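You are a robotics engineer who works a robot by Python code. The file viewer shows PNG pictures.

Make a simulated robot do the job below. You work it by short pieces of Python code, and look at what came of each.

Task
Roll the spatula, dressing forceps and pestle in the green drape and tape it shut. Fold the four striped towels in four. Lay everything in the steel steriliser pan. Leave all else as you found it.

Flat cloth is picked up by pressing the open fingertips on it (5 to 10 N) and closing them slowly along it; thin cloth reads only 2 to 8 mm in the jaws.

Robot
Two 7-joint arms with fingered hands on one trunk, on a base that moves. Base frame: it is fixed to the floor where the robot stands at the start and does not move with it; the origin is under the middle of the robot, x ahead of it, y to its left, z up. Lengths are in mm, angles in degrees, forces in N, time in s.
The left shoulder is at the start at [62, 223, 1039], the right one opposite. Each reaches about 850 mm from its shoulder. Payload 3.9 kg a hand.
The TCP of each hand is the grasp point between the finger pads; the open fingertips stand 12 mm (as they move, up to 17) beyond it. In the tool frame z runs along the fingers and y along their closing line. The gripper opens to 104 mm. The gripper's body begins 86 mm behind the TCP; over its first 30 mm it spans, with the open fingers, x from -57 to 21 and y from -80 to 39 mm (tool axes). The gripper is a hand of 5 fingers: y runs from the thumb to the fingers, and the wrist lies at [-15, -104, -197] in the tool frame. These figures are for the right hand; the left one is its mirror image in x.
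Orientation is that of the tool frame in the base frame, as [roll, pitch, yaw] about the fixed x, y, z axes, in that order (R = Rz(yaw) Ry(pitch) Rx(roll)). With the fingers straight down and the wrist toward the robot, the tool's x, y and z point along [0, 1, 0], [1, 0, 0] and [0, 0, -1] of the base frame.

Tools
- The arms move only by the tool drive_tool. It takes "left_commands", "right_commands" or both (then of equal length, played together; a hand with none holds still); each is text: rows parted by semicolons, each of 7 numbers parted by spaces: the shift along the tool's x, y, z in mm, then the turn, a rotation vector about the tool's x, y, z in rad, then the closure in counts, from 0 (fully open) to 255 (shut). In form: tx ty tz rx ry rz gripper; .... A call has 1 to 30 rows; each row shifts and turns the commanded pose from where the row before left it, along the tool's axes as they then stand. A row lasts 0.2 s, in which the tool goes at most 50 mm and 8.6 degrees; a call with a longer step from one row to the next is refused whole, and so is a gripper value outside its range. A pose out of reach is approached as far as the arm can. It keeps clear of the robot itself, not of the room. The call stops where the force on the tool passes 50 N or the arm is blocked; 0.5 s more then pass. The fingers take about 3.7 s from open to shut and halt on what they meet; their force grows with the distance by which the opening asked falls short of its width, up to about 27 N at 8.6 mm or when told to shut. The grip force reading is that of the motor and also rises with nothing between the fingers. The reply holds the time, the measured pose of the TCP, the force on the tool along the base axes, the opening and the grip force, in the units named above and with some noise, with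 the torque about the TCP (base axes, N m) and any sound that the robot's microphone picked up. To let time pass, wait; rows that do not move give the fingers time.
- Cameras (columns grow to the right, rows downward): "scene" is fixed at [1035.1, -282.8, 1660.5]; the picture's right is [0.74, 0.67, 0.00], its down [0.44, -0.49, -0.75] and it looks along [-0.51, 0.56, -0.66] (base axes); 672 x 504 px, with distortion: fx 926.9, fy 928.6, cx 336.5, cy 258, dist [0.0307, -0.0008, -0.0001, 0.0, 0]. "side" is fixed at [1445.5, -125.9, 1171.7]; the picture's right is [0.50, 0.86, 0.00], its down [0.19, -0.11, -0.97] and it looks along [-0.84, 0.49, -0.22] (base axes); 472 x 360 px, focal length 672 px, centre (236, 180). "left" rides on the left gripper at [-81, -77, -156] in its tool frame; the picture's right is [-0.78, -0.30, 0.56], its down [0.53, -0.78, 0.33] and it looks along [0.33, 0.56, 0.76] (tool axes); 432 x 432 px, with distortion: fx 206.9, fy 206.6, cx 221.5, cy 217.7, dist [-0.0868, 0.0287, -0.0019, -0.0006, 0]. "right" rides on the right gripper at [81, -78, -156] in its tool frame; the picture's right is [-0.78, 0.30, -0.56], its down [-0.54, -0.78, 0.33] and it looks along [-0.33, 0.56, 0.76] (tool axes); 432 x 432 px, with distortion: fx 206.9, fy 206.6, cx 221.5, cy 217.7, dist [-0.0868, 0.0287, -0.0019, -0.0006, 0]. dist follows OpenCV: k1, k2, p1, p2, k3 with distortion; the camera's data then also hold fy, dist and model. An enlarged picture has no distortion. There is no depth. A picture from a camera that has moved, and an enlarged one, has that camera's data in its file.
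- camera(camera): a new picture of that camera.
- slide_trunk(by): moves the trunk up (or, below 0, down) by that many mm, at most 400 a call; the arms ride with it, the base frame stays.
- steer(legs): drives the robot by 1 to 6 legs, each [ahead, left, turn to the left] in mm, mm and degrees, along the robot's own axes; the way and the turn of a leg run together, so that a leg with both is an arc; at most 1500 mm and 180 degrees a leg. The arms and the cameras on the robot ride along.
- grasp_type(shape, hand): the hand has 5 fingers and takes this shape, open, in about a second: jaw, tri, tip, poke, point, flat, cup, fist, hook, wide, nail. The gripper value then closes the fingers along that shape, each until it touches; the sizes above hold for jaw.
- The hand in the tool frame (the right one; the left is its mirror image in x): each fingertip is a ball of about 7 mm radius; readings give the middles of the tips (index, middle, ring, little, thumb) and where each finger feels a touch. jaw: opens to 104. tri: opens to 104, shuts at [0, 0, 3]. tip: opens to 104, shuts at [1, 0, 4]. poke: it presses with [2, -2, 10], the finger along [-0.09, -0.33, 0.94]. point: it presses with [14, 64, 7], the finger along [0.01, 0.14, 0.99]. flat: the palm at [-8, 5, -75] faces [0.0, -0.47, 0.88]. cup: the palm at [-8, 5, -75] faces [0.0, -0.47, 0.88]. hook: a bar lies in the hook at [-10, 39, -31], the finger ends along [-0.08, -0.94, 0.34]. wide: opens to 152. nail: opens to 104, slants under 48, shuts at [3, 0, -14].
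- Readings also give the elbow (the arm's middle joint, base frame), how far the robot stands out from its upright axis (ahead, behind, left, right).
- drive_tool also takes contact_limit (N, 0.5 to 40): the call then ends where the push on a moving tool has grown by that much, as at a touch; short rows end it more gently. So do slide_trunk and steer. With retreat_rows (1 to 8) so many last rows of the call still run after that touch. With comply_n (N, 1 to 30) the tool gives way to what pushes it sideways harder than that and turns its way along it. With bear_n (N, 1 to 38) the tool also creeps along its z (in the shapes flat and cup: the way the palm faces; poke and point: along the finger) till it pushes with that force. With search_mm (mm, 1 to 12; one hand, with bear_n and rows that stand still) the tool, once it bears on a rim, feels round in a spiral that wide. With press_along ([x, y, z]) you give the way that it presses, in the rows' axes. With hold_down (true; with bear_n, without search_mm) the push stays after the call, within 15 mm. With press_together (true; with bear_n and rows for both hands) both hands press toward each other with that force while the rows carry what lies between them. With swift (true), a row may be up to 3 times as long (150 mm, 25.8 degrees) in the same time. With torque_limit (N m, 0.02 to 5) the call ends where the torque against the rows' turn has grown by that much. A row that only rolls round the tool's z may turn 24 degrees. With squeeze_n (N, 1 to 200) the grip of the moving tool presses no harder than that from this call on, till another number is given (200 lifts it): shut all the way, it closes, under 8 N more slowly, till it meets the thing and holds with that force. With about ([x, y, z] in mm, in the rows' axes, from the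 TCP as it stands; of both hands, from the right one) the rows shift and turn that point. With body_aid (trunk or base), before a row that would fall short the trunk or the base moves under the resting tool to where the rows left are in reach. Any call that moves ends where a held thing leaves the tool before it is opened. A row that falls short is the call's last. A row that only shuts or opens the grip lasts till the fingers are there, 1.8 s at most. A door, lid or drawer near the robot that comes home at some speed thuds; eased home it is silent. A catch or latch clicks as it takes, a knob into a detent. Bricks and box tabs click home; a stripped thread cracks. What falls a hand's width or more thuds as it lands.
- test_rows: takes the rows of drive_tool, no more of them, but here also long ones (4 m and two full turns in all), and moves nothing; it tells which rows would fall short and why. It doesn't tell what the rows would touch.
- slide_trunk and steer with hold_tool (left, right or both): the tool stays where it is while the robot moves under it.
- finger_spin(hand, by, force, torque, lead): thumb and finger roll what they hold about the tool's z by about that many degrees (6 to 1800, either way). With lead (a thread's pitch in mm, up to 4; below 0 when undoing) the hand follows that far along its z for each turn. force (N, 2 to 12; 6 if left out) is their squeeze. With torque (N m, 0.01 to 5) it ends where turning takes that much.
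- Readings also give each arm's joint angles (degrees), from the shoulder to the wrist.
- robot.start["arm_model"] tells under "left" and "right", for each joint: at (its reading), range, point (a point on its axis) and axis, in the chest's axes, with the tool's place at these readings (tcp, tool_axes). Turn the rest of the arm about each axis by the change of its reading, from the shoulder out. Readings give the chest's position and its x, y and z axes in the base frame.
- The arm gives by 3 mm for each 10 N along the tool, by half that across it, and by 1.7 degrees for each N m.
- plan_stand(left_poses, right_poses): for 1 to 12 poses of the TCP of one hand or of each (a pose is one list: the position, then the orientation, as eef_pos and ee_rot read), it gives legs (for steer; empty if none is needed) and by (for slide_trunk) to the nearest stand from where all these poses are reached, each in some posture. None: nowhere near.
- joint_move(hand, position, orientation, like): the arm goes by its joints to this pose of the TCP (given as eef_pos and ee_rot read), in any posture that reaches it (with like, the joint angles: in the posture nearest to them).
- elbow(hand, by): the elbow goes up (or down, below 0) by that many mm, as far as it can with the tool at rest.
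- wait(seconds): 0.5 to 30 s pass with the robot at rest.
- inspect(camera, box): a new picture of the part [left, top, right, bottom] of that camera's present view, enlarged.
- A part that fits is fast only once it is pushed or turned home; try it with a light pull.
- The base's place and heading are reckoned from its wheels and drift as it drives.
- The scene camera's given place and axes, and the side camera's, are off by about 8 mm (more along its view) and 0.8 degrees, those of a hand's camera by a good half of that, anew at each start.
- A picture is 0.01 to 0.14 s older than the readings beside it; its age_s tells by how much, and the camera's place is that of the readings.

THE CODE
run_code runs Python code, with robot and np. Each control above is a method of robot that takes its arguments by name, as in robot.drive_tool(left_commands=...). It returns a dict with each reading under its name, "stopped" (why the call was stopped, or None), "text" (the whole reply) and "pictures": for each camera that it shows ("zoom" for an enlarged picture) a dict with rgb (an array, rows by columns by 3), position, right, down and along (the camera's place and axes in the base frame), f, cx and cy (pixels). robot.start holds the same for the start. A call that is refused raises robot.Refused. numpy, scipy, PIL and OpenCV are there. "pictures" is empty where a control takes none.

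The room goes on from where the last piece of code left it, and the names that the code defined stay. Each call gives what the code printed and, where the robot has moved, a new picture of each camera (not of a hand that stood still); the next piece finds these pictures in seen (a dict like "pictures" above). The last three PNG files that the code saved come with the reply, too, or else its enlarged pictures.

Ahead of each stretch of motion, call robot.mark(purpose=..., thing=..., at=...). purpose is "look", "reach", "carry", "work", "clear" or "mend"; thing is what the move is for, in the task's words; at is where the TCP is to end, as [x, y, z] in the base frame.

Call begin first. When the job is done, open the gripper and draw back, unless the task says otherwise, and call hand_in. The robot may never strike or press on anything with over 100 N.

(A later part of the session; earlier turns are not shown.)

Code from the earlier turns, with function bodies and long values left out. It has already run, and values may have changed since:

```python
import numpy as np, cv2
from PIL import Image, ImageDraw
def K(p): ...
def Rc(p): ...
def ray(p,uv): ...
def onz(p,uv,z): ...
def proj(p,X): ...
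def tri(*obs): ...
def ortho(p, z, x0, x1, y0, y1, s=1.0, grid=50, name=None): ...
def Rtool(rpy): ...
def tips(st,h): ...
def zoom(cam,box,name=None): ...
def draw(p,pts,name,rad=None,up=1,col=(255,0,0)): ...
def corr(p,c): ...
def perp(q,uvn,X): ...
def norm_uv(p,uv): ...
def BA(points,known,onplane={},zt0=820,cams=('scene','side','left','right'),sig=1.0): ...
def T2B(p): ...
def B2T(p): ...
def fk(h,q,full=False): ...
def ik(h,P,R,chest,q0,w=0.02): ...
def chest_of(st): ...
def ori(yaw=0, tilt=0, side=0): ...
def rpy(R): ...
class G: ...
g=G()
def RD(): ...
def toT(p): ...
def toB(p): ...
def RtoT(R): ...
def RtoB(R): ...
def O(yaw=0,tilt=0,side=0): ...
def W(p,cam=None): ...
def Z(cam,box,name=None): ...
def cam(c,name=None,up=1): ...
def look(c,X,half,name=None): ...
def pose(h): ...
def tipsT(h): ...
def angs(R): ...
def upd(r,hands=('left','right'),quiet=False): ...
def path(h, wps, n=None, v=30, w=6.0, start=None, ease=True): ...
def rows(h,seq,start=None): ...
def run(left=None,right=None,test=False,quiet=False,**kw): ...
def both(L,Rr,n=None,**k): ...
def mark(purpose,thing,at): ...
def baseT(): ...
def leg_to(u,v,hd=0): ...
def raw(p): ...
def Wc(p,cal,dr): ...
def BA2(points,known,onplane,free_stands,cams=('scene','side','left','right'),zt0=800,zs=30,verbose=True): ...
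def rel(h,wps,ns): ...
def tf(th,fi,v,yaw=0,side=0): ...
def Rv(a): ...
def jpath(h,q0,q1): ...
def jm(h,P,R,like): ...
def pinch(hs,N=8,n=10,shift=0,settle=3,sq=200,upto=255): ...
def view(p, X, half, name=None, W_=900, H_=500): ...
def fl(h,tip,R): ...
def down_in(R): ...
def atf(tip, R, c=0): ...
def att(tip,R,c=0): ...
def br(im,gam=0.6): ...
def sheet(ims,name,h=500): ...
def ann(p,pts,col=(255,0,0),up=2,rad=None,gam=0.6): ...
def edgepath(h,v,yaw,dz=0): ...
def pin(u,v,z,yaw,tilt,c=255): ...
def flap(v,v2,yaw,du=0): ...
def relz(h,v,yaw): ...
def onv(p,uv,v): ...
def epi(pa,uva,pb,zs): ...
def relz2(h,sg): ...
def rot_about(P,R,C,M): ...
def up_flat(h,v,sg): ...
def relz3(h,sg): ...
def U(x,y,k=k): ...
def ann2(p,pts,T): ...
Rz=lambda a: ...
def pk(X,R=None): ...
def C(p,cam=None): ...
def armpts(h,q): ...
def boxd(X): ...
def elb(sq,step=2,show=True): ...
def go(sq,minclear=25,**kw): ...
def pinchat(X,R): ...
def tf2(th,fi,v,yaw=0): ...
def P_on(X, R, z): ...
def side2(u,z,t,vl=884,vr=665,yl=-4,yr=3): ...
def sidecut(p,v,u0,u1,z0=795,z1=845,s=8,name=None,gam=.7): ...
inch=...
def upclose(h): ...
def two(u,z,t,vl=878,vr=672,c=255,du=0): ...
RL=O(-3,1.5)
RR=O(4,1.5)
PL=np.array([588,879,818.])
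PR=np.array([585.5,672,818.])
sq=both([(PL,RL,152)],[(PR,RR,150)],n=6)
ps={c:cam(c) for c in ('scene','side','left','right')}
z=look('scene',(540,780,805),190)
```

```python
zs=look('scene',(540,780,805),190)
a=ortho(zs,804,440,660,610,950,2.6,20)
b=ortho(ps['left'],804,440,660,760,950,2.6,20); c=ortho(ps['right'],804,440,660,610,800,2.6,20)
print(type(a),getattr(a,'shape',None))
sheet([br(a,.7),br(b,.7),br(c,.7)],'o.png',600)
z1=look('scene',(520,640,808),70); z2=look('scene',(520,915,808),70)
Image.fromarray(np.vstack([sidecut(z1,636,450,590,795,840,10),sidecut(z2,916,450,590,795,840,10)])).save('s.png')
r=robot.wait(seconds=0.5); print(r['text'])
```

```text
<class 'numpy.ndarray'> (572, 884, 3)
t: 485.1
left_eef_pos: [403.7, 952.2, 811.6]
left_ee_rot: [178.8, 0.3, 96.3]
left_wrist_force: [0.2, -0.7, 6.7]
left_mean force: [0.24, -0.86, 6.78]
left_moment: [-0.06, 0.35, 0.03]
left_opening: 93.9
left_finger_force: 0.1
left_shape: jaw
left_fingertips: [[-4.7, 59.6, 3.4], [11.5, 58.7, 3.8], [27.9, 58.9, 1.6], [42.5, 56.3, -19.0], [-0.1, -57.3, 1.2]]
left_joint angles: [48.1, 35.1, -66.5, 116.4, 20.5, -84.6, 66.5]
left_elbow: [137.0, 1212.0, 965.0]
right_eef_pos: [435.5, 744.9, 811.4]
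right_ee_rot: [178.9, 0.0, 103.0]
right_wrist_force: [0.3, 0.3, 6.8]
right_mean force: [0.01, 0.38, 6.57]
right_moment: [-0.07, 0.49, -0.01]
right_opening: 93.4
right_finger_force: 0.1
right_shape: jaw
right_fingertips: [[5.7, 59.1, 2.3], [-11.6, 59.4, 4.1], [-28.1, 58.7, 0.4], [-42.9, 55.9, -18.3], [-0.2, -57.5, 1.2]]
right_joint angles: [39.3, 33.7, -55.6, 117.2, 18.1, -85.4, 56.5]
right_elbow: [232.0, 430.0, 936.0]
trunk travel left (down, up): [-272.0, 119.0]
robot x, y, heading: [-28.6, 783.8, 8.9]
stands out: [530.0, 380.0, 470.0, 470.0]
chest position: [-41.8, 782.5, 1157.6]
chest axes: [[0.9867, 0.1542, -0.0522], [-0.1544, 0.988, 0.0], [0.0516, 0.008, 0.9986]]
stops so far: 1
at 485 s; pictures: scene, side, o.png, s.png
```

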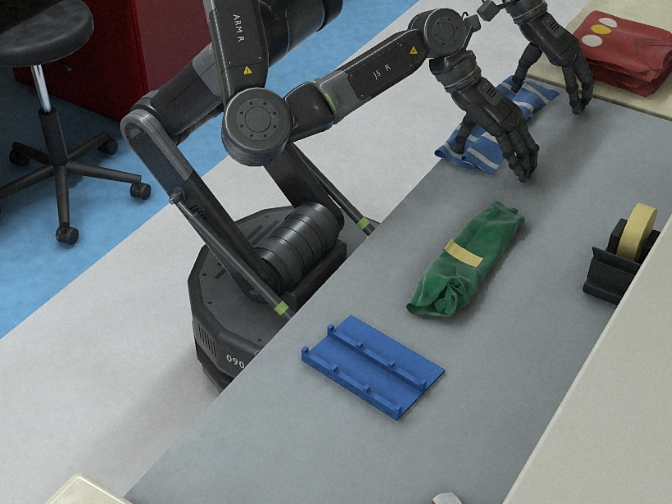

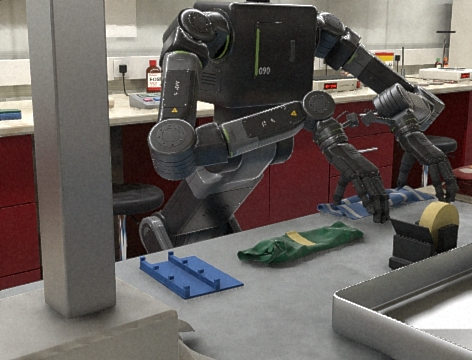

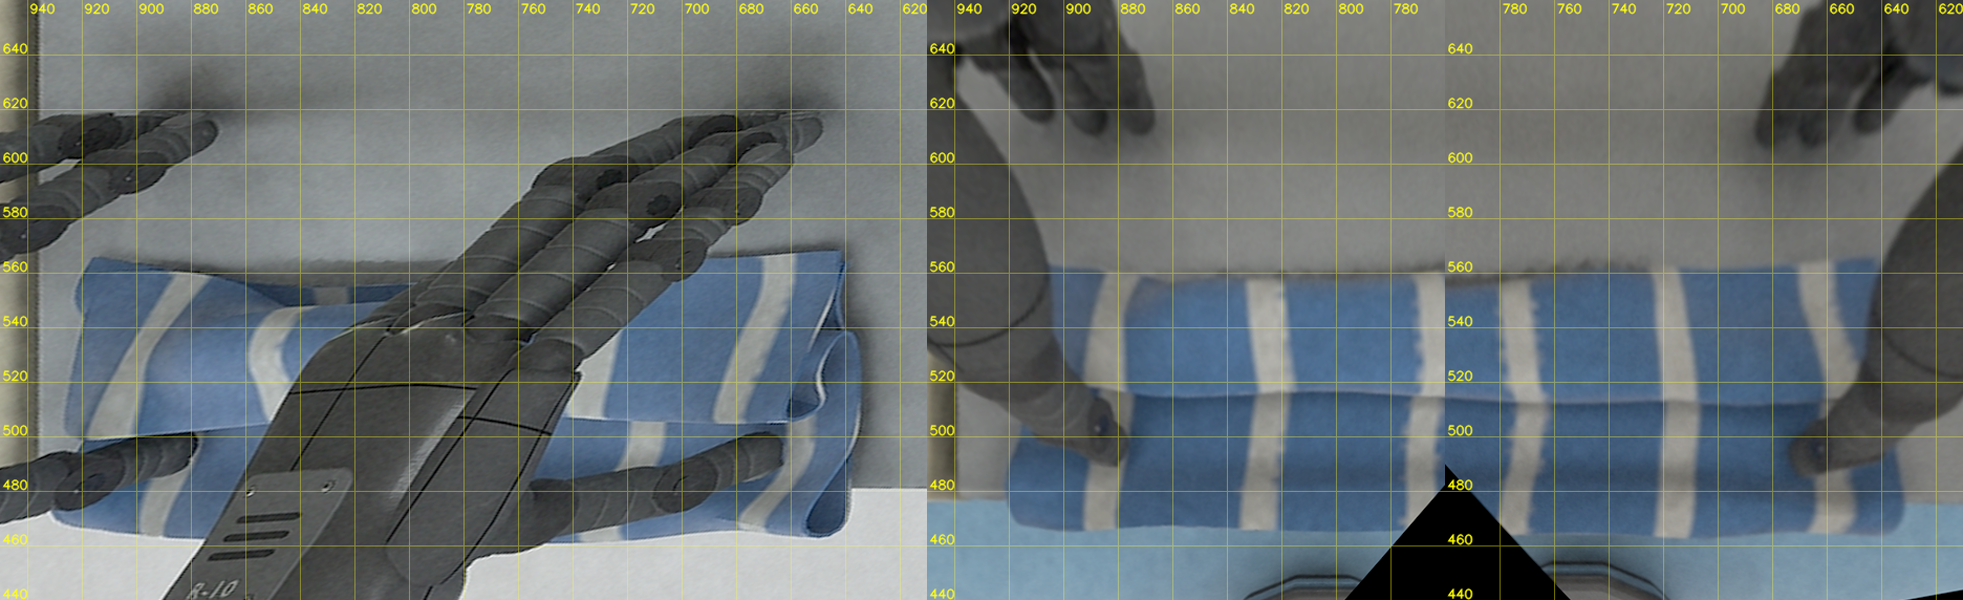

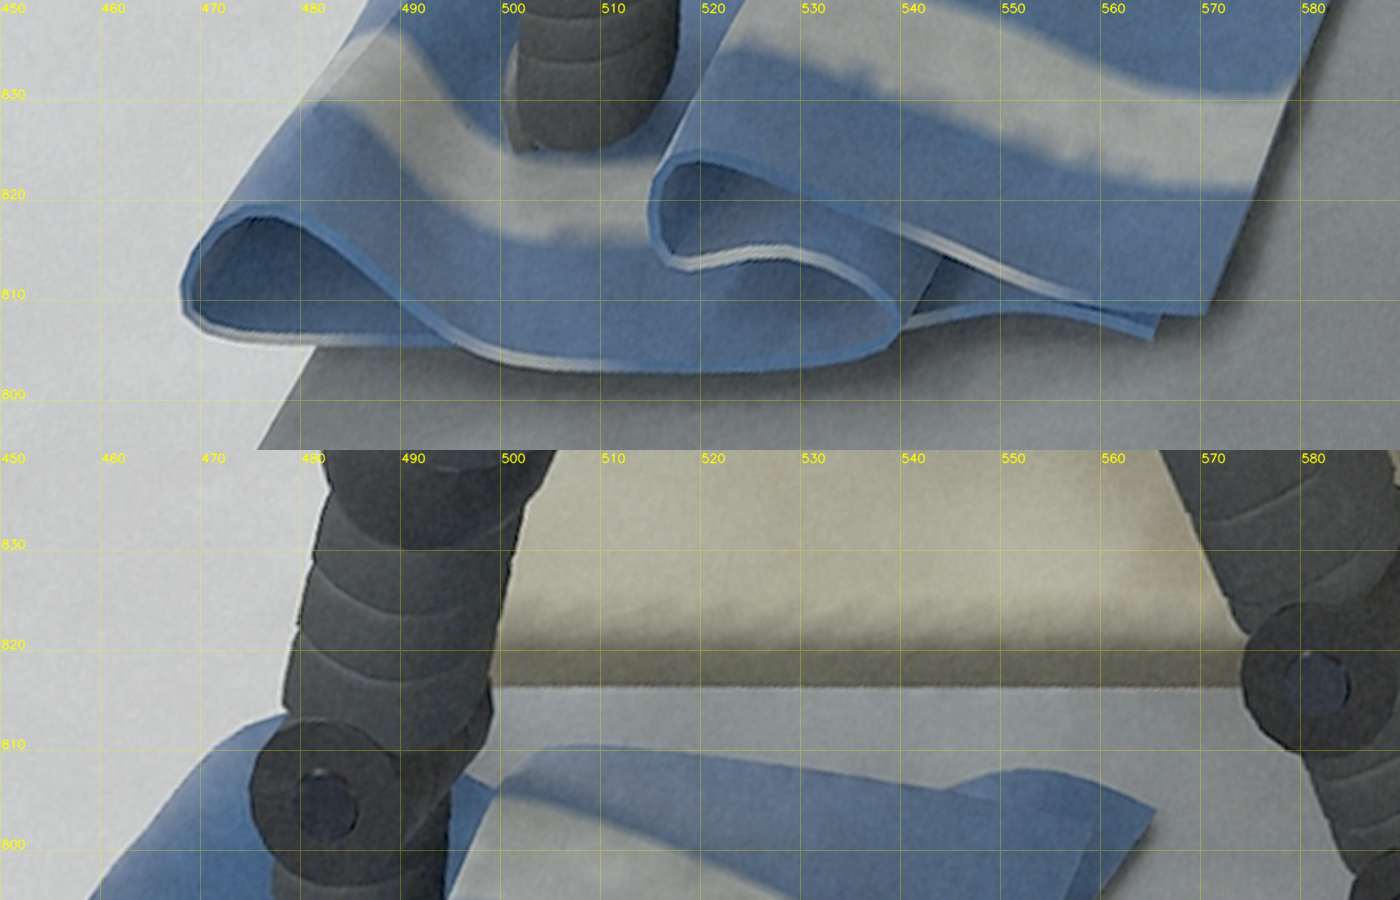

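```python
mark('mend','blue striped towel',(520,776,812))
def tfs(h,v,yaw,ths,fis,ns):
    wps=[tf(a,b,v,yaw) for a,b in zip(ths,fis)]
    return rel(h,wps,ns)
L=tfs('left',881,-3,[(495,810.5),(495,810.5),(495,810.5),(495,810)],[(596,822),(556,828),(546,822),(545,812)],[4,7,3,4])
Rr=tfs('right',671,4,[(493,811),(493,811),(493,811),(493,810.5)],[(596,822),(558,828),(549,822),(548,812.5)],[4,7,3,4])
r=go({'left':L,'right':Rr})
def split(r,h):
    T=tipsT(h); M=np.array(r[h+'_moment']); F=np.array(r.get(h+'_mean force',r[h+'_wrist_force']))
    P,R=pose(h); y=R[:,1]*[1,1,0]; y/=np.linalg.norm(y)
    c,s=np.cos(np.radians(9.6)),np.sin(np.radians(9.6)); Mt=np.array([c*M[0]+s*M[1],-s*M[0]+c*M[1],M[2]])
    ax=np.cross([0,0,1],y); m=Mt@ax
    a=(T[4]-P)@y/1000; b=(T[:2].mean(0)-P)@y/1000
    # m=-(a*Nt+b*Nf)
    Nt=(m+b*F[2])/(b-a); return np.round([Nt,F[2]-Nt],1)
for h in ('left','right'): print(h,np.round(tipsT(h),1).tolist(),r[h+'_fingertips'],split(r,h),r[h+'_moment'],r[h+'_wrist_force'])
z1=look('scene',(540,780,805),190); sheet([br(z1['rgb'],.7)],'z.png',900)
```

```text
left arm clearance 159 at row 0 [ 441.  902. 1005.] | end elbow [ 349. 1199. 1011.] q [ 59.  40. -83. 124.  21. -84.  81.] ikerr 0.0
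right arm clearance 159 at row 0 [ 440.  648. 1005.] | end elbow [ 339.  354. 1010.] q [ 58.  42. -82. 124.  22. -82.  78.] ikerr 0.0
t 490.6 stopped: None
  left [521.4 881.3 814.3] ang [-3.3  2.5  0.1] F [ 0.9 -0.5  4.9] open 36.3 ff 0.1 q [45, 37, -68, 124, 16, -88, 69]
  right [520.  670.1 814.6] ang [4.2 1.7 0.1] F [1.5 0.2 4.9] open 43.3 ff 0.0 q [36, 36, -55, 124, 15, -88, 58]
   left joints allow a turn about the tool's z of [240.0, -90.0]
   right joints allow a turn about the tool's z of [30.0, -240.0]
   stops so far 1
left [[545.8, 874.2, 811.5], [546.1, 891.0, 811.2], [548.7, 907.7, 814.2], [550.8, 923.4, 827.7], [496.3, 882.6, 810.1]] [[-5.7, 24.6, 3.9], [11.1, 24.0, 4.2], [27.9, 25.7, 1.3], [43.7, 27.5, -12.1], [-0.2, -25.3, 3.1]] [3.9 1. ] [0.04, 0.08, 0.03] [1.0, -0.3, 4.9]
right [[547.4, 678.6, 811.1], [548.7, 661.5, 810.5], [549.7, 644.9, 814.2], [552.4, 629.8, 827.5], [489.4, 668.1, 810.3]] [[6.4, 27.9, 4.3], [-10.7, 27.9, 4.9], [-27.3, 27.8, 1.2], [-42.6, 29.8, -12.1], [0.2, -30.7, 3.4]] [ 5.6 -0.7] [0.01, 0.2, 0.0] [1.5, 0.4, 4.9]
at 491 s; pictures: scene, right, left, side, z.png
```

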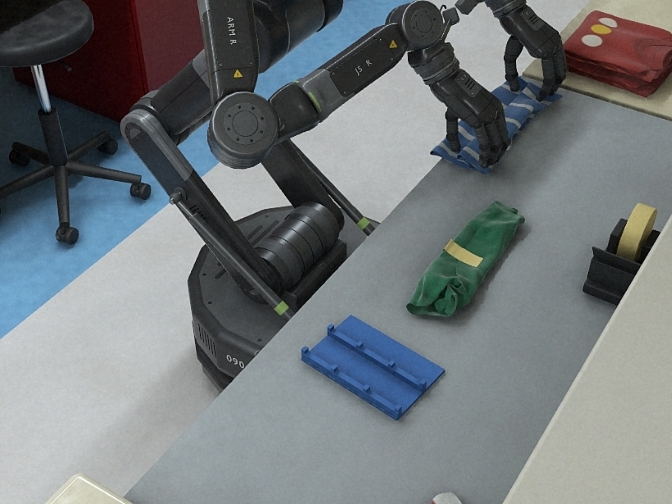

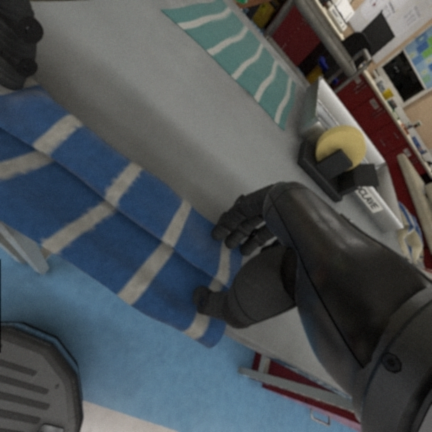

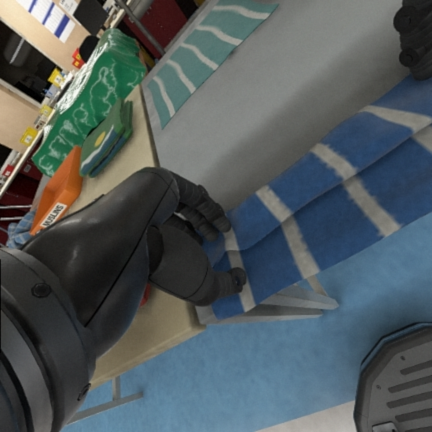

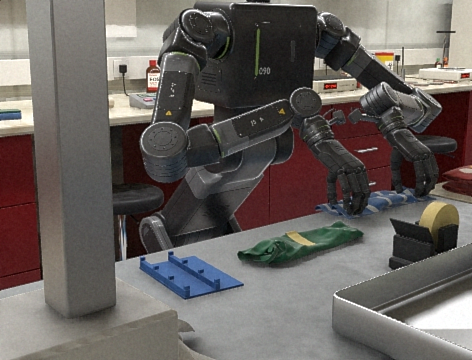

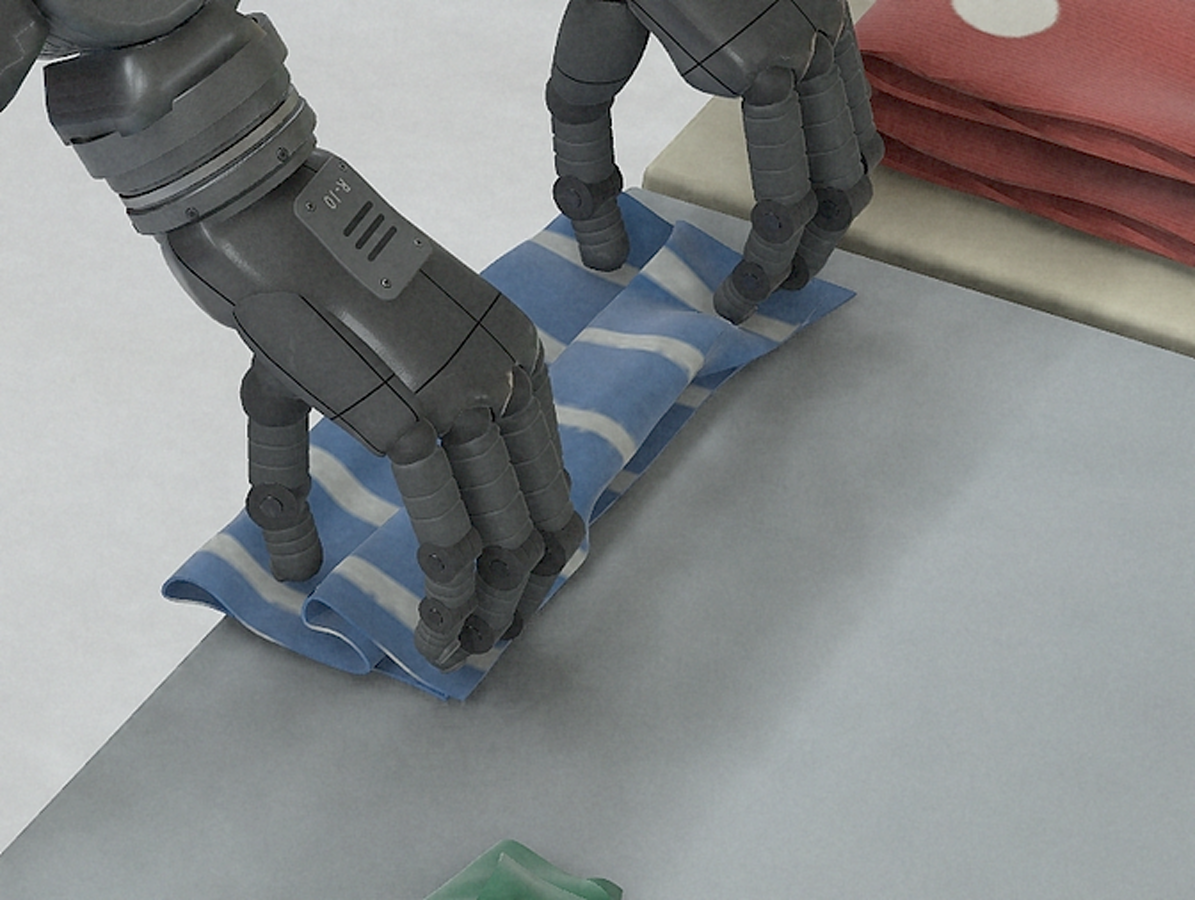

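```python
mark('mend','blue striped towel',(535,776,812))
def stroke(h,v,yaw,uth,uf1,tilt,n=7,settle=3):
    P,R=pose(h); T=tipsT(h); u0=T[4,0]; f0=T[:2,0].mean(); c0=g.grip[h]; t0=angs(R)[1]
    s=[]
    R1=O(yaw,tilt)
    for i in range(1,settle+1):
        s.append((P,O(yaw,t0+(tilt-t0)*min(1,i/2)),c0))
    c1=float(np.clip((118-(uf1-uth))/0.408,0,255)); P1=np.array([(uth+uf1)/2,v,P[2]])
    for i in range(1,n+1): s.append((P+(P1-P)*i/n,R1,c0+(c1-c0)*i/n))
    s+=[s[-1]]*2
    return s
r=go({'left':stroke('left',881,-3,496,576,-0.3),'right':stroke('right',670.5,4,493,578,-0.5)},bear_n=6)
for h in ('left','right'): print(h,np.round(tipsT(h),1).tolist(),r[h+'_fingertips'],split(r,h),r[h+'_moment'],r[h+'_wrist_force'])
z1=look('scene',(540,780,805),190); sheet([br(z1['rgb'],.7)],'z.png',900)
```

```text
left arm clearance 167 at row 10 [ 434.  901. 1012.] | end elbow [ 362. 1196. 1026.] q [ 63.  39. -85. 120.  27. -81.  80.] ikerr 0.0
right arm clearance 168 at row 10 [ 434.  648. 1013.] | end elbow [ 351.  357. 1024.] q [ 62.  41. -83. 120.  28. -80.  77.] ikerr 0.0
t 493.6 stopped: None
  left [535.2 880.8 815. ] ang [-3.1  0.4  0.1] F [-0.4 -0.7  6.1] open 66.9 ff 0.0 q [47, 36, -66, 120, 20, -88, 67]
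  right [534.7 671.  813.2] ang [ 4.2 -0.   0. ] F [-0.1 -0.4  8.3] open 60.2 ff 2.4 q [37, 34, -55, 120, 18, -88, 56]
   left_mean force [-1.28, -1.14, 5.77]
   right_mean force [-0.29, 0.03, 6.49]
   left joints allow a turn about the tool's z of [230.0, -40.0]
   right joints allow a turn about the tool's z of [40.0, -230.0]
   stops so far 1
left [[574.8, 872.7, 811.0], [578.8, 889.5, 811.6], [577.1, 906.7, 815.5], [576.3, 920.8, 826.0], [494.2, 884.0, 811.4]] [[-5.9, 40.0, 4.3], [11.1, 43.1, 3.7], [28.2, 40.5, -0.2], [42.2, 39.0, -10.7], [1.0, -41.1, 3.3]] [-0.5  6.2] [0.08, -0.27, -0.03] [-0.3, -0.8, 6.1]
right [[568.2, 678.9, 809.4], [576.6, 662.6, 809.6], [571.9, 645.8, 812.2], [573.7, 631.8, 825.3], [496.6, 668.6, 810.3]] [[5.4, 34.0, 3.8], [-11.4, 41.2, 3.6], [-27.9, 35.3, 1.0], [-41.9, 36.1, -12.1], [0.4, -38.1, 2.9]] [5.3 1.1] [0.02, 0.17, 0.02] [0.0, -0.4, 8.3]
at 494 s; pictures: scene, right, left, side, z.png
```

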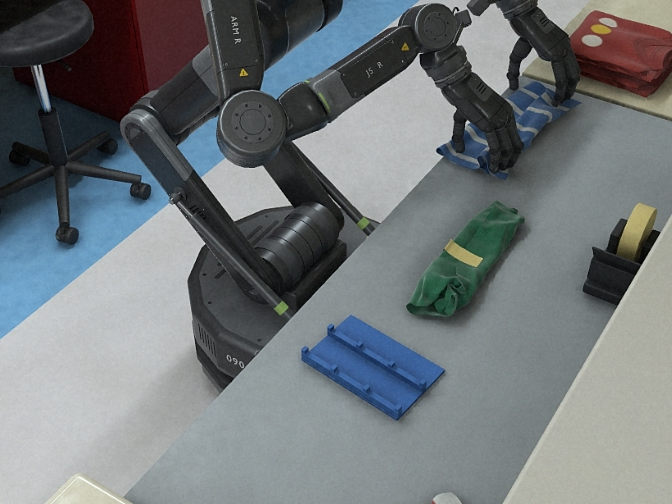

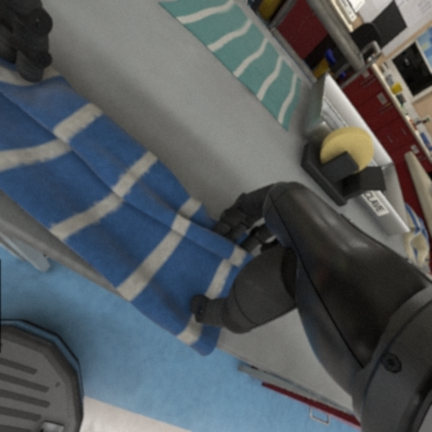

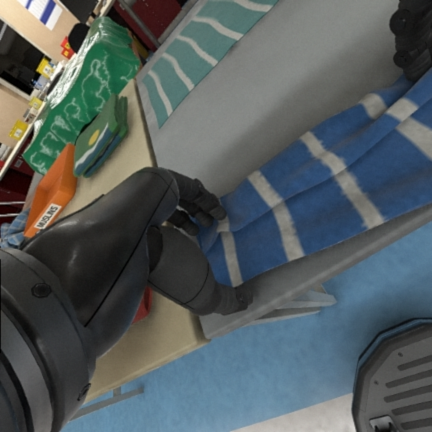

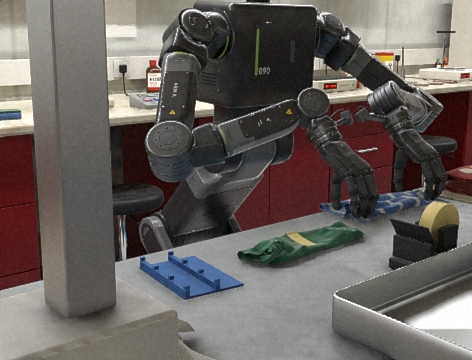

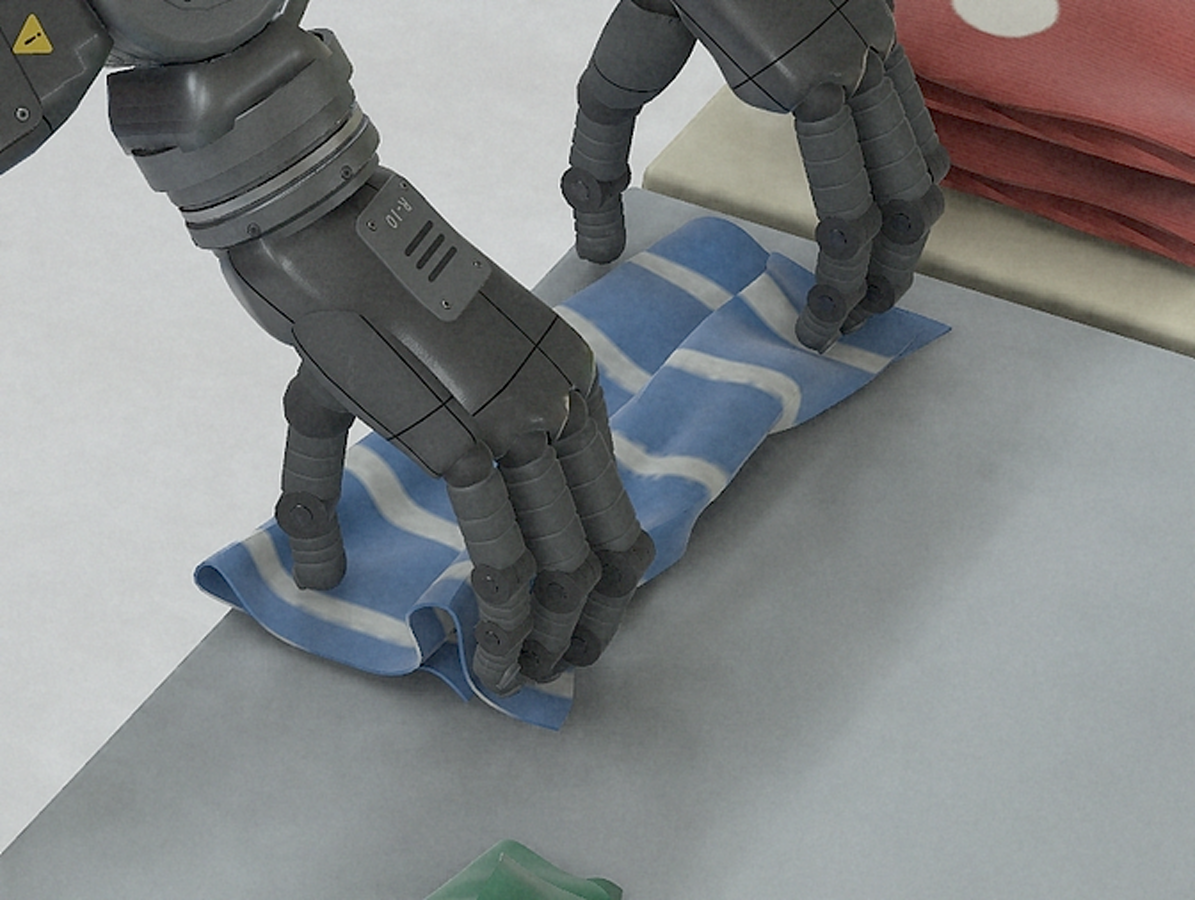

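```python
zs=look('scene',(550,780,805),190)
a=ortho(zs,804,450,650,610,950,2.6,20)
b=ortho(seen['left'] if False else cam('left'),804,450,650,760,950,2.6,20); c=ortho(cam('right'),804,450,650,610,800,2.6,20)
sheet([br(a,.7),br(b,.7),br(c,.7)],'o.png',600)
z1=look('scene',(535,640,808),75); z2=look('scene',(555,900,808),70); z3=look('left',(550,890,808),70); z4=look('side',(555,890,812),80)
Image.fromarray(sidecut(z1,636,460,610,795,840,10)).save('s.png')
sheet([br(z2['rgb'],.7),br(z3['rgb'],.7),br(z4['rgb'],.7)],'z.png',600)
```

```text
at 494 s; pictures: s.png
```

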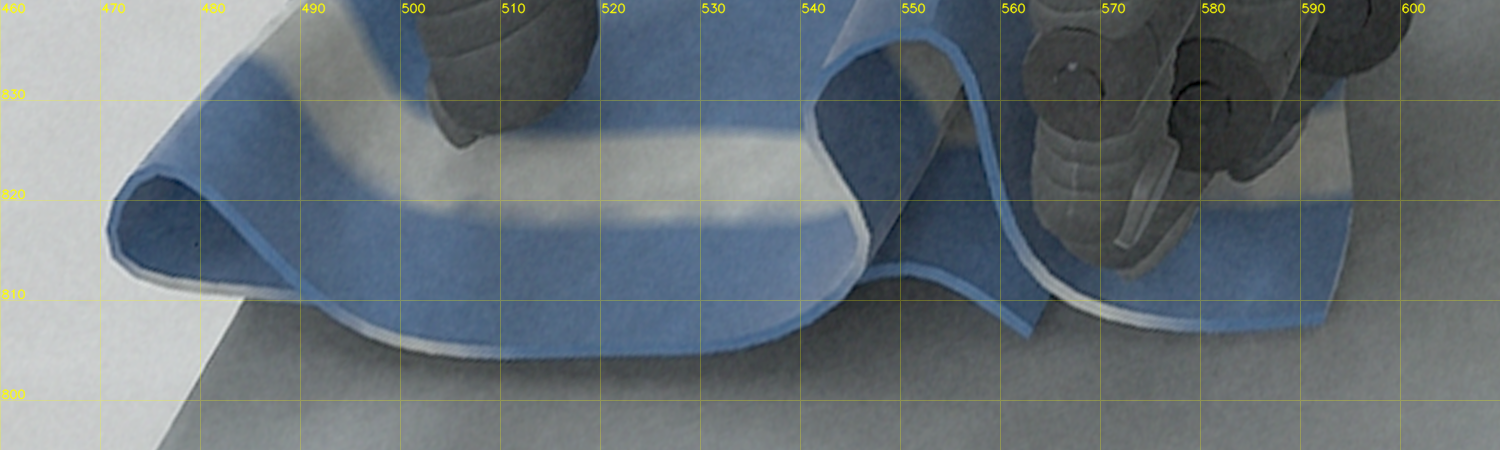

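View o.png

```text
The path o.png is not an absolute path, it should start with `/`. Maybe you meant /o.png?
```

```python
sheet([br(a,.7),br(b,.7),br(c,.7)],'o2.png',600)
sheet([br(z2['rgb'],.7),br(z3['rgb'],.7),br(z4['rgb'],.7)],'z2.png',600)
import os; print(os.getcwd(), os.listdir('.')[:50])
```

```text
/workdir/runs/start0 ['l1.png', 'za.png', 'o3.png', 'z6.png', 'now.json', 'h3.png', '.link', 's0.png', 'r1.png', 's_left.png', 'lib3.py', '.new', 'a.png', 'lib4.py', 'h1.png', '.mark', 'c.png', 's.png', '.shown', 'sa.png', 'z3.png', 'z1.png', 'h2.png', 's_scene.png', 's1.png', 'lib6.py', 'o1.png', 'z.png', 'hands.png', 'lib.py', 'z4.png', 'all.png', 'lib2.py', 'printed.txt', 'z5.png', 'lib5.py', 'o2.png', 'pics', 'z2.png', 'ra.png', 'o.png', 'rb.png', 'zc.png', 'la.png', 's_right.png', 'zb.png', 'b.png']
at 494 s; pictures: none, as the robot has not moved
```

View /workdir/runs/start0/o2.png

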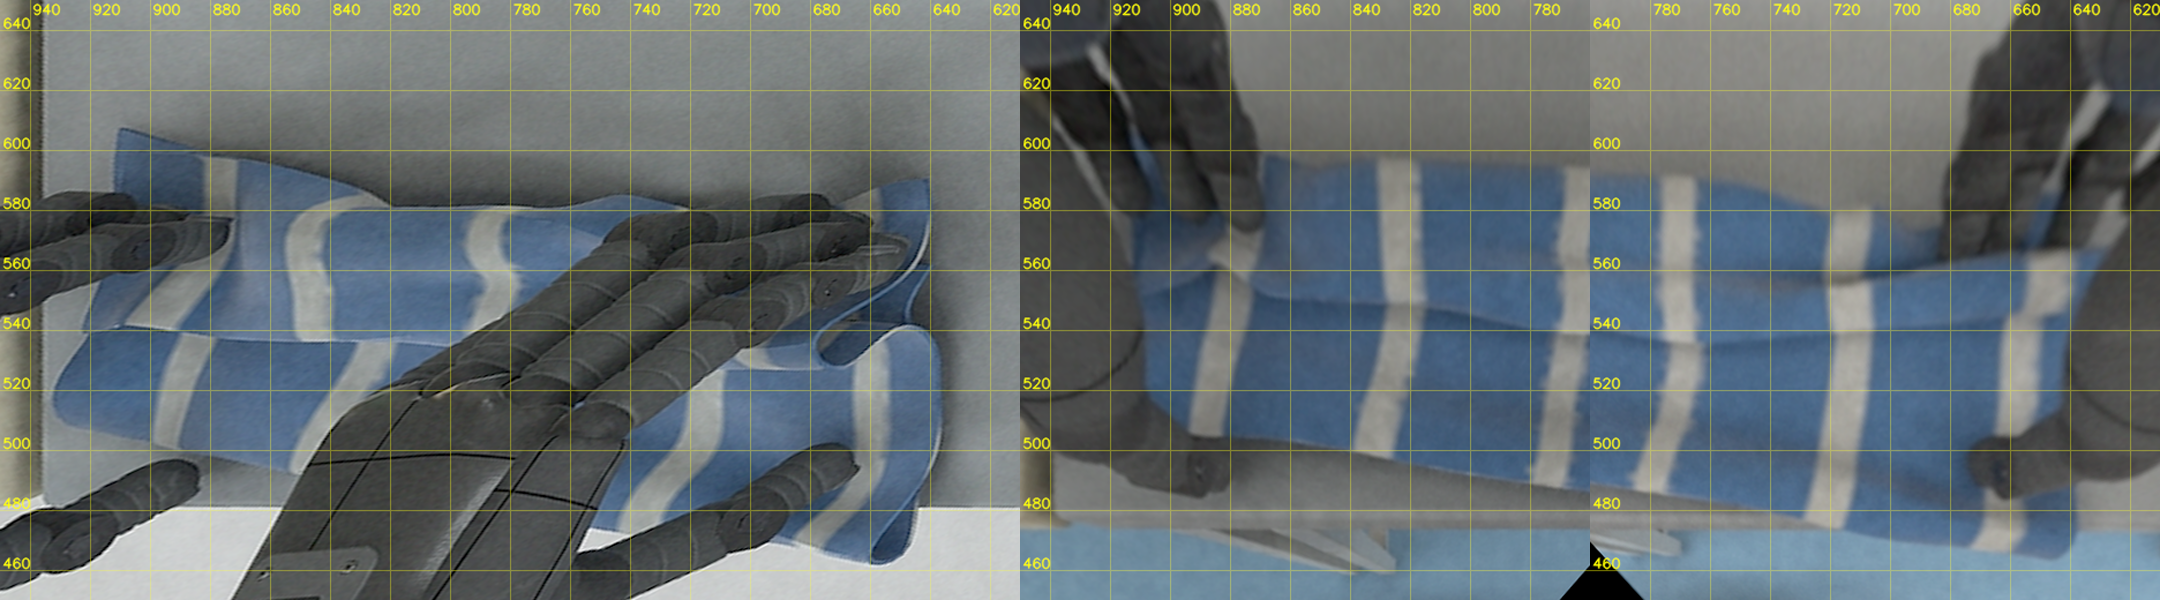

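View /workdir/runs/start0/z2.png

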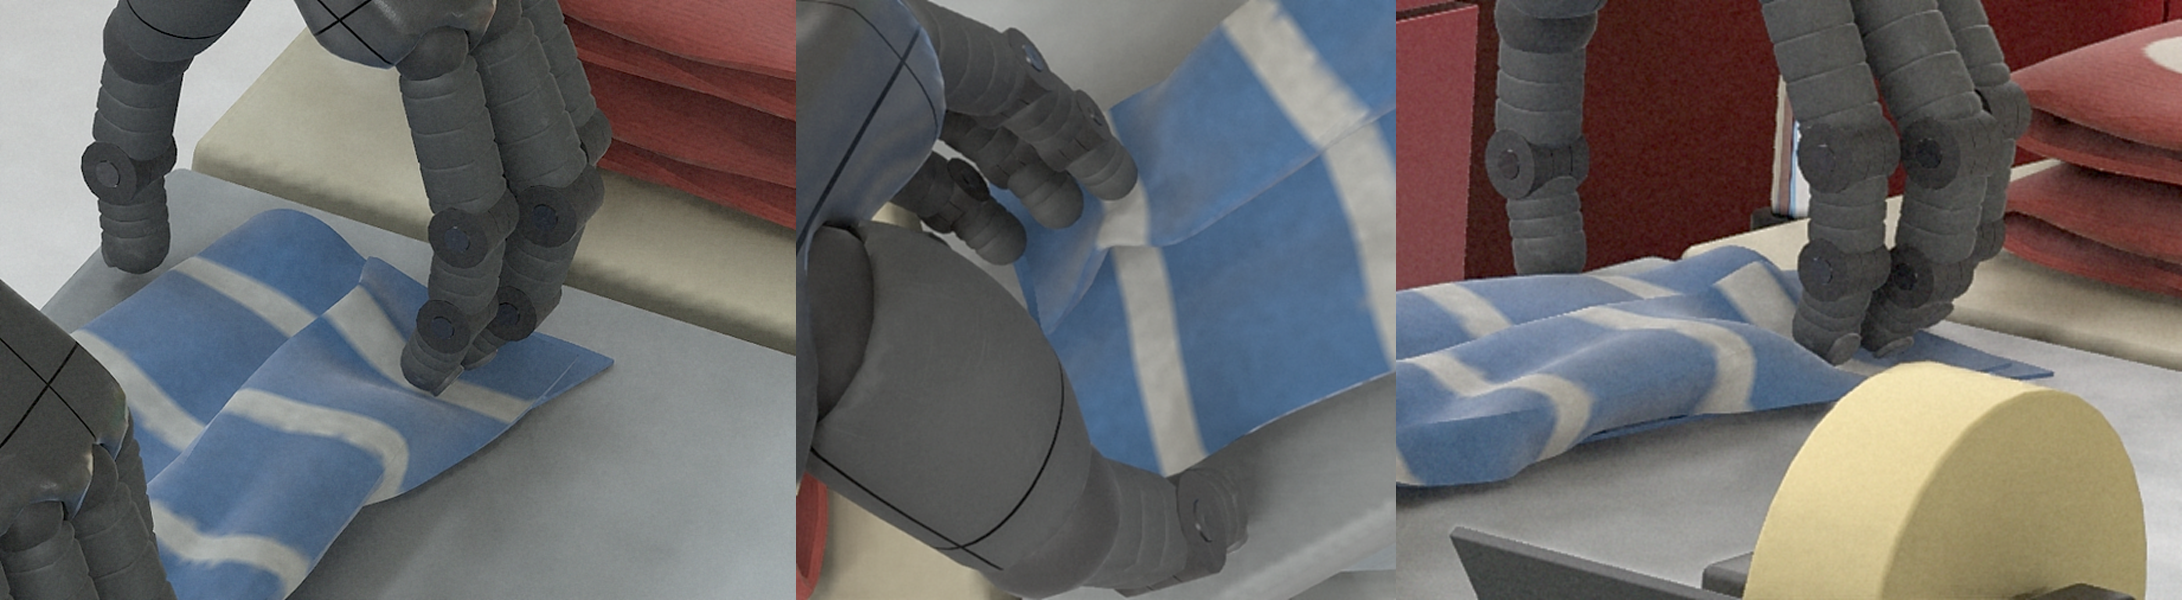

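```python
mark('mend','blue striped towel',(554,881,813))
L=tfs('left',881,-3,[(497,826),(527,829),(532,820),(532,809.5)],[(577,811),(577,811),(578,811),(578,811.5)],[3,5,2,3])
r=go({'left':L})
P,R=pose('left'); r=run(left=[(P,O(-3,2.3),g.grip['left'])]*4,bear_n=9)
def rep(r,hs=('left','right')):
    for h in hs: print(h,np.round(tipsT(h)[[0,1,2,4]],1).tolist(),'Nt,Nf',split(r,h),r[h+'_moment'],r[h+'_wrist_force'],'c',round(g.grip[h]))
rep(r)
z1=look('scene',(550,780,805),190); Image.fromarray(br(z1['rgb'],.7)).save('v1.png')
```

```text
left arm clearance 160 at row 12 [ 443.  902. 1006.] | end elbow [ 356. 1192. 1013.] q [ 60.  38. -81. 117.  23. -80.  77.] ikerr 0.0
t 497.0 stopped: None
  left [554.9 881.4 814.1] ang [-2.9  2.2  0.1] F [-1.3  0.3  7.5] open 32.1 ff 0.0 q [47, 35, -66, 117, 19, -85, 66]
   left joints allow a turn about the tool's z of [230.0, -40.0]
   stops so far 1
t 498.4 stopped: None
  left [554.8 881.8 814. ] ang [-2.9  2.1  0. ] F [-0.8 -0.6  8.9] open 33.3 ff 0.1 q [47, 35, -66, 117, 19, -85, 66]
   left_mean force [-0.81, -0.76, 8.98]
   right_mean force [0.49, 0.21, 7.39]
   left joints allow a turn about the tool's z of [230.0, -40.0]
   stops so far 1
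left [[577.6, 875.2, 810.9], [578.3, 891.7, 810.9], [580.3, 908.2, 814.7], [531.3, 883.2, 809.4]] Nt,Nf [6.4 2.6] [0.07, 0.1, -0.01] [-0.7, -0.7, 8.9] c 176
right [[567.7, 679.2, 808.6], [573.8, 663.9, 809.8], [567.1, 646.2, 813.2], [497.0, 668.8, 810.1]] Nt,Nf [5.9 1.5] [0.02, 0.18, 0.0] [0.7, 0.2, 7.4] c 81
at 499 s; pictures: scene, left, side, v1.png
```

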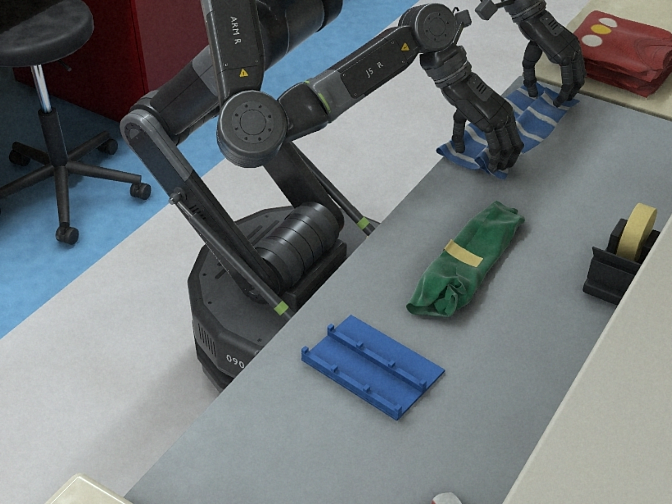

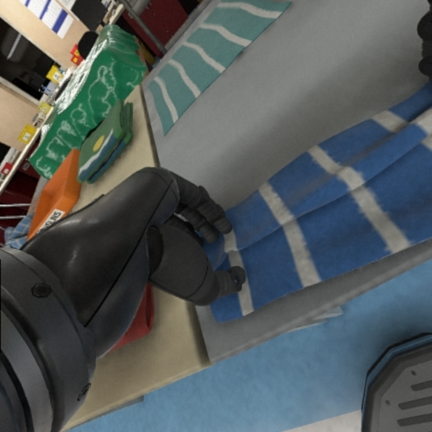

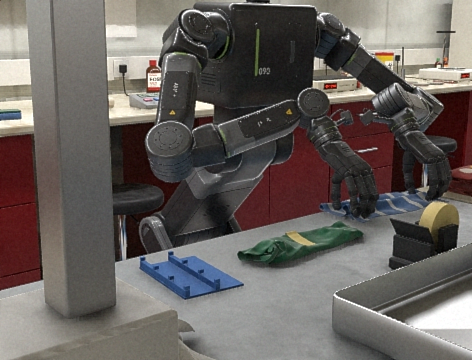

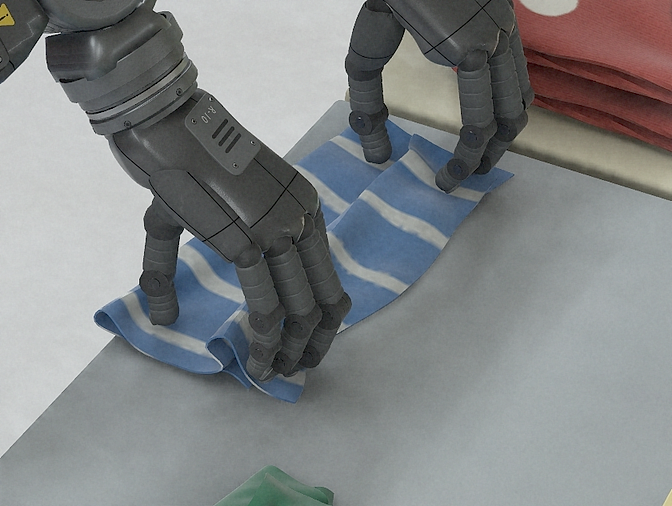

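```python
mark('mend','blue striped towel',(565,776,812))
def stroke(h,v,yaw,uth,uf1,tilt,n=8,settle=1):
    P,R=pose(h); c0=g.grip[h]; t0=angs(R)[1]
    s=[(P,R,c0)]*settle
    c1=float(np.clip((118-(uf1-uth))/0.408,0,255)); P1=np.array([(uth+uf1)/2,v,P[2]])
    for i in range(1,n+1): s.append((P+(P1-P)*i/n,O(yaw,t0+(tilt-t0)*min(1,1.4*i/n)),c0+(c1-c0)*i/n))
    s+=[s[-1]]*2
    return s
r=go({'left':stroke('left',881.5,-3,531,628,0.2),'right':stroke('right',671,4,496,612,-0.5)},bear_n=8)
rep(r)
z1=look('scene',(550,780,805),190); Image.fromarray(br(z1['rgb'],.7)).save('v1.png')
```

```text
left arm clearance 161 at row 2 [ 453.  902. 1009.] | end elbow [ 368. 1185. 1024.] q [ 64.  37. -82. 111.  29. -77.  74.] ikerr 0.0
right arm clearance 163 at row 10 [ 453.  649. 1011.] | end elbow [ 355.  362. 1023.] q [ 63.  40. -82. 116.  29. -78.  75.] ikerr 0.0
t 501.3 stopped: None
  left [579.1 880.4 813.7] ang [-2.9  0.  -0.2] F [-1.8 -0.2 12.5] open 79.4 ff 5.7 q [50, 33, -64, 111, 24, -83, 63]
  right [554.8 670.9 811.6] ang [ 3.7  0.2 -0.3] F [ 0.6 -0.3  7.9] open 102.1 ff 0.1 q [39, 33, -54, 116, 18, -87, 55]
   left_mean force [-1.71, -0.38, 10.34]
   right_mean force [0.2, -0.12, 6.8]
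   left joints allow a turn about the tool's z of [220.0, -110.0]
   right joints allow a turn about the tool's z of [40.0, -220.0]
   stops so far 1
left [[618.5, 871.5, 808.3], [626.5, 888.7, 809.4], [625.6, 905.6, 812.6], [540.7, 882.6, 809.3]] Nt,Nf [8.2 2.1] [0.03, 0.23, 0.03] [-1.7, -0.5, 12.5] c 51
right [[612.4, 679.9, 809.1], [616.6, 663.6, 809.6], [613.6, 647.0, 812.0], [494.9, 667.5, 808.8]] Nt,Nf [2.  4.8] [0.02, -0.17, 0.01] [0.6, -0.2, 7.9] c 5
at 501 s; pictures: scene, right, left, side, v1.png
```

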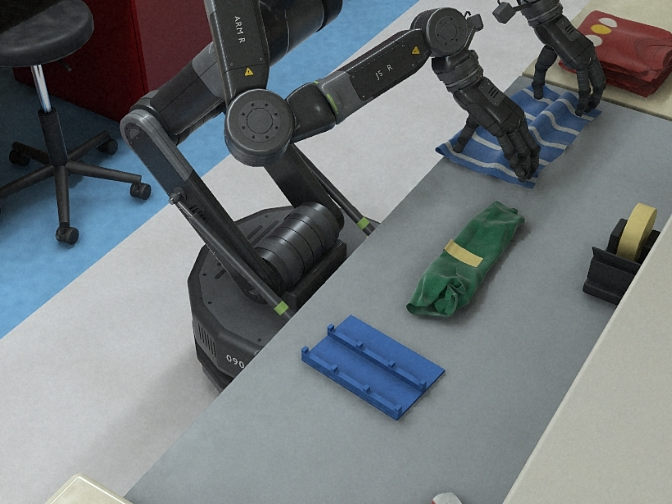

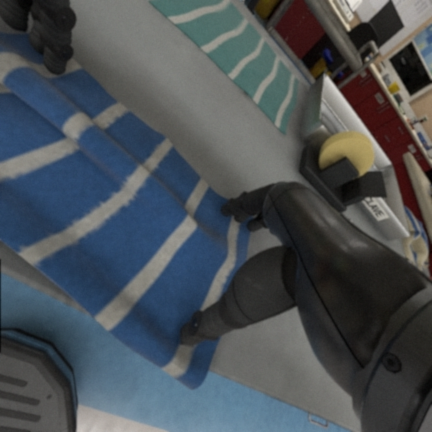

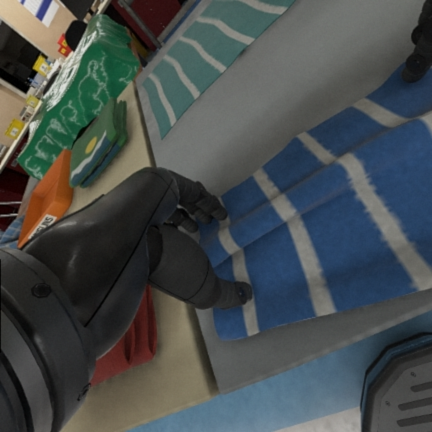

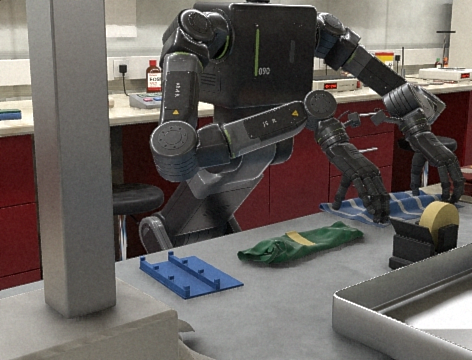

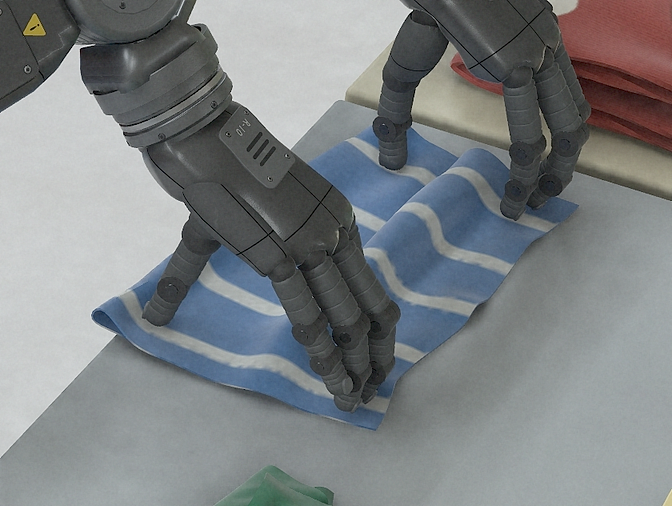

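```python
mark('mend','blue striped towel',(455,776,822))
def fpose(h,uf,zf,v,yaw,tilt,c):
    R=O(yaw,tilt); s=(118-0.408*c)/2
    return (np.array([uf,v,zf])-R@np.array([0,s,3.8]),R,c)
def fdrag(h,yaw,tilt,c,uf1,n0=4,n1=9):
    T=tipsT(h); f=T[:2].mean(0); P,R=pose(h); vf=(P+R@np.array([0,(118-0.408*g.grip[h])/2,3.8]))[1]
    return rel(h,[fpose(h,f[0],f[2]-1,vf,yaw,tilt,c),fpose(h,uf1,f[2]-1,vf,yaw,tilt,c)],[n0,n1])
L=fdrag('left',-3,-15,g.grip['left'],499); Rr=fdrag('right',4,-13,40,499)
L+=[L[-1]]*3; Rr+=[Rr[-1]]*3
r=go({'left':L,'right':Rr},bear_n=5)
rep(r)
z1=look('scene',(500,780,780),190); Image.fromarray(br(z1['rgb'],.7)).save('v1.png')
```

```text
left arm clearance 170 at row 0 [ 488.  901. 1020.] | end elbow [ 382. 1198. 1080.] q [ 77.  40. -97. 127.  48. -83.  89.] ikerr 0.0
right arm clearance 168 at row 0 [ 465.  651. 1017.] | end elbow [ 368.  352. 1072.] q [ 74.  42. -95. 129.  44. -83.  87.] ikerr 0.0
t 502.5 stopped: stopped in row 3 (left hand): the held thing left the tool; the commanded pose is now the measured one
  left [580.8 880.7 817.3] ang [-3.1 -4.7 -0.1] F [-1.1  0.2  3.3] open 83.2 ff 0.1 q [51, 32, -63, 109, 29, -86, 60]
  right [562.2 671.1 817.6] ang [ 3.8 -3.7  0.3] F [ 0.7 -0.3  2.3] open 90.6 ff 20.5 q [41, 31, -52, 114, 24, -89, 53]
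   left joints allow a turn about the tool's z of [210.0, -120.0]
   right joints allow a turn about the tool's z of [40.0, -220.0]
   stops so far 1
   stopped in row 3 (left hand) the held thing left the tool; the commanded pose is now the measured one
left [[632.1, 872.3, 810.3], [629.9, 888.8, 809.1], [631.1, 905.2, 812.2], [531.6, 883.6, 818.0]] Nt,Nf [-0.1  3.4] [0.04, -0.17, 0.0] [-1.1, 0.0, 3.3] c 51
right [[608.0, 679.7, 808.7], [609.5, 663.2, 811.0], [612.4, 646.4, 814.0], [524.4, 669.0, 814.3]] Nt,Nf [0.4 1.9] [0.08, -0.06, 0.01] [0.7, -0.2, 2.3] c 40
at 503 s; pictures: scene, right, left, side, v1.png
```

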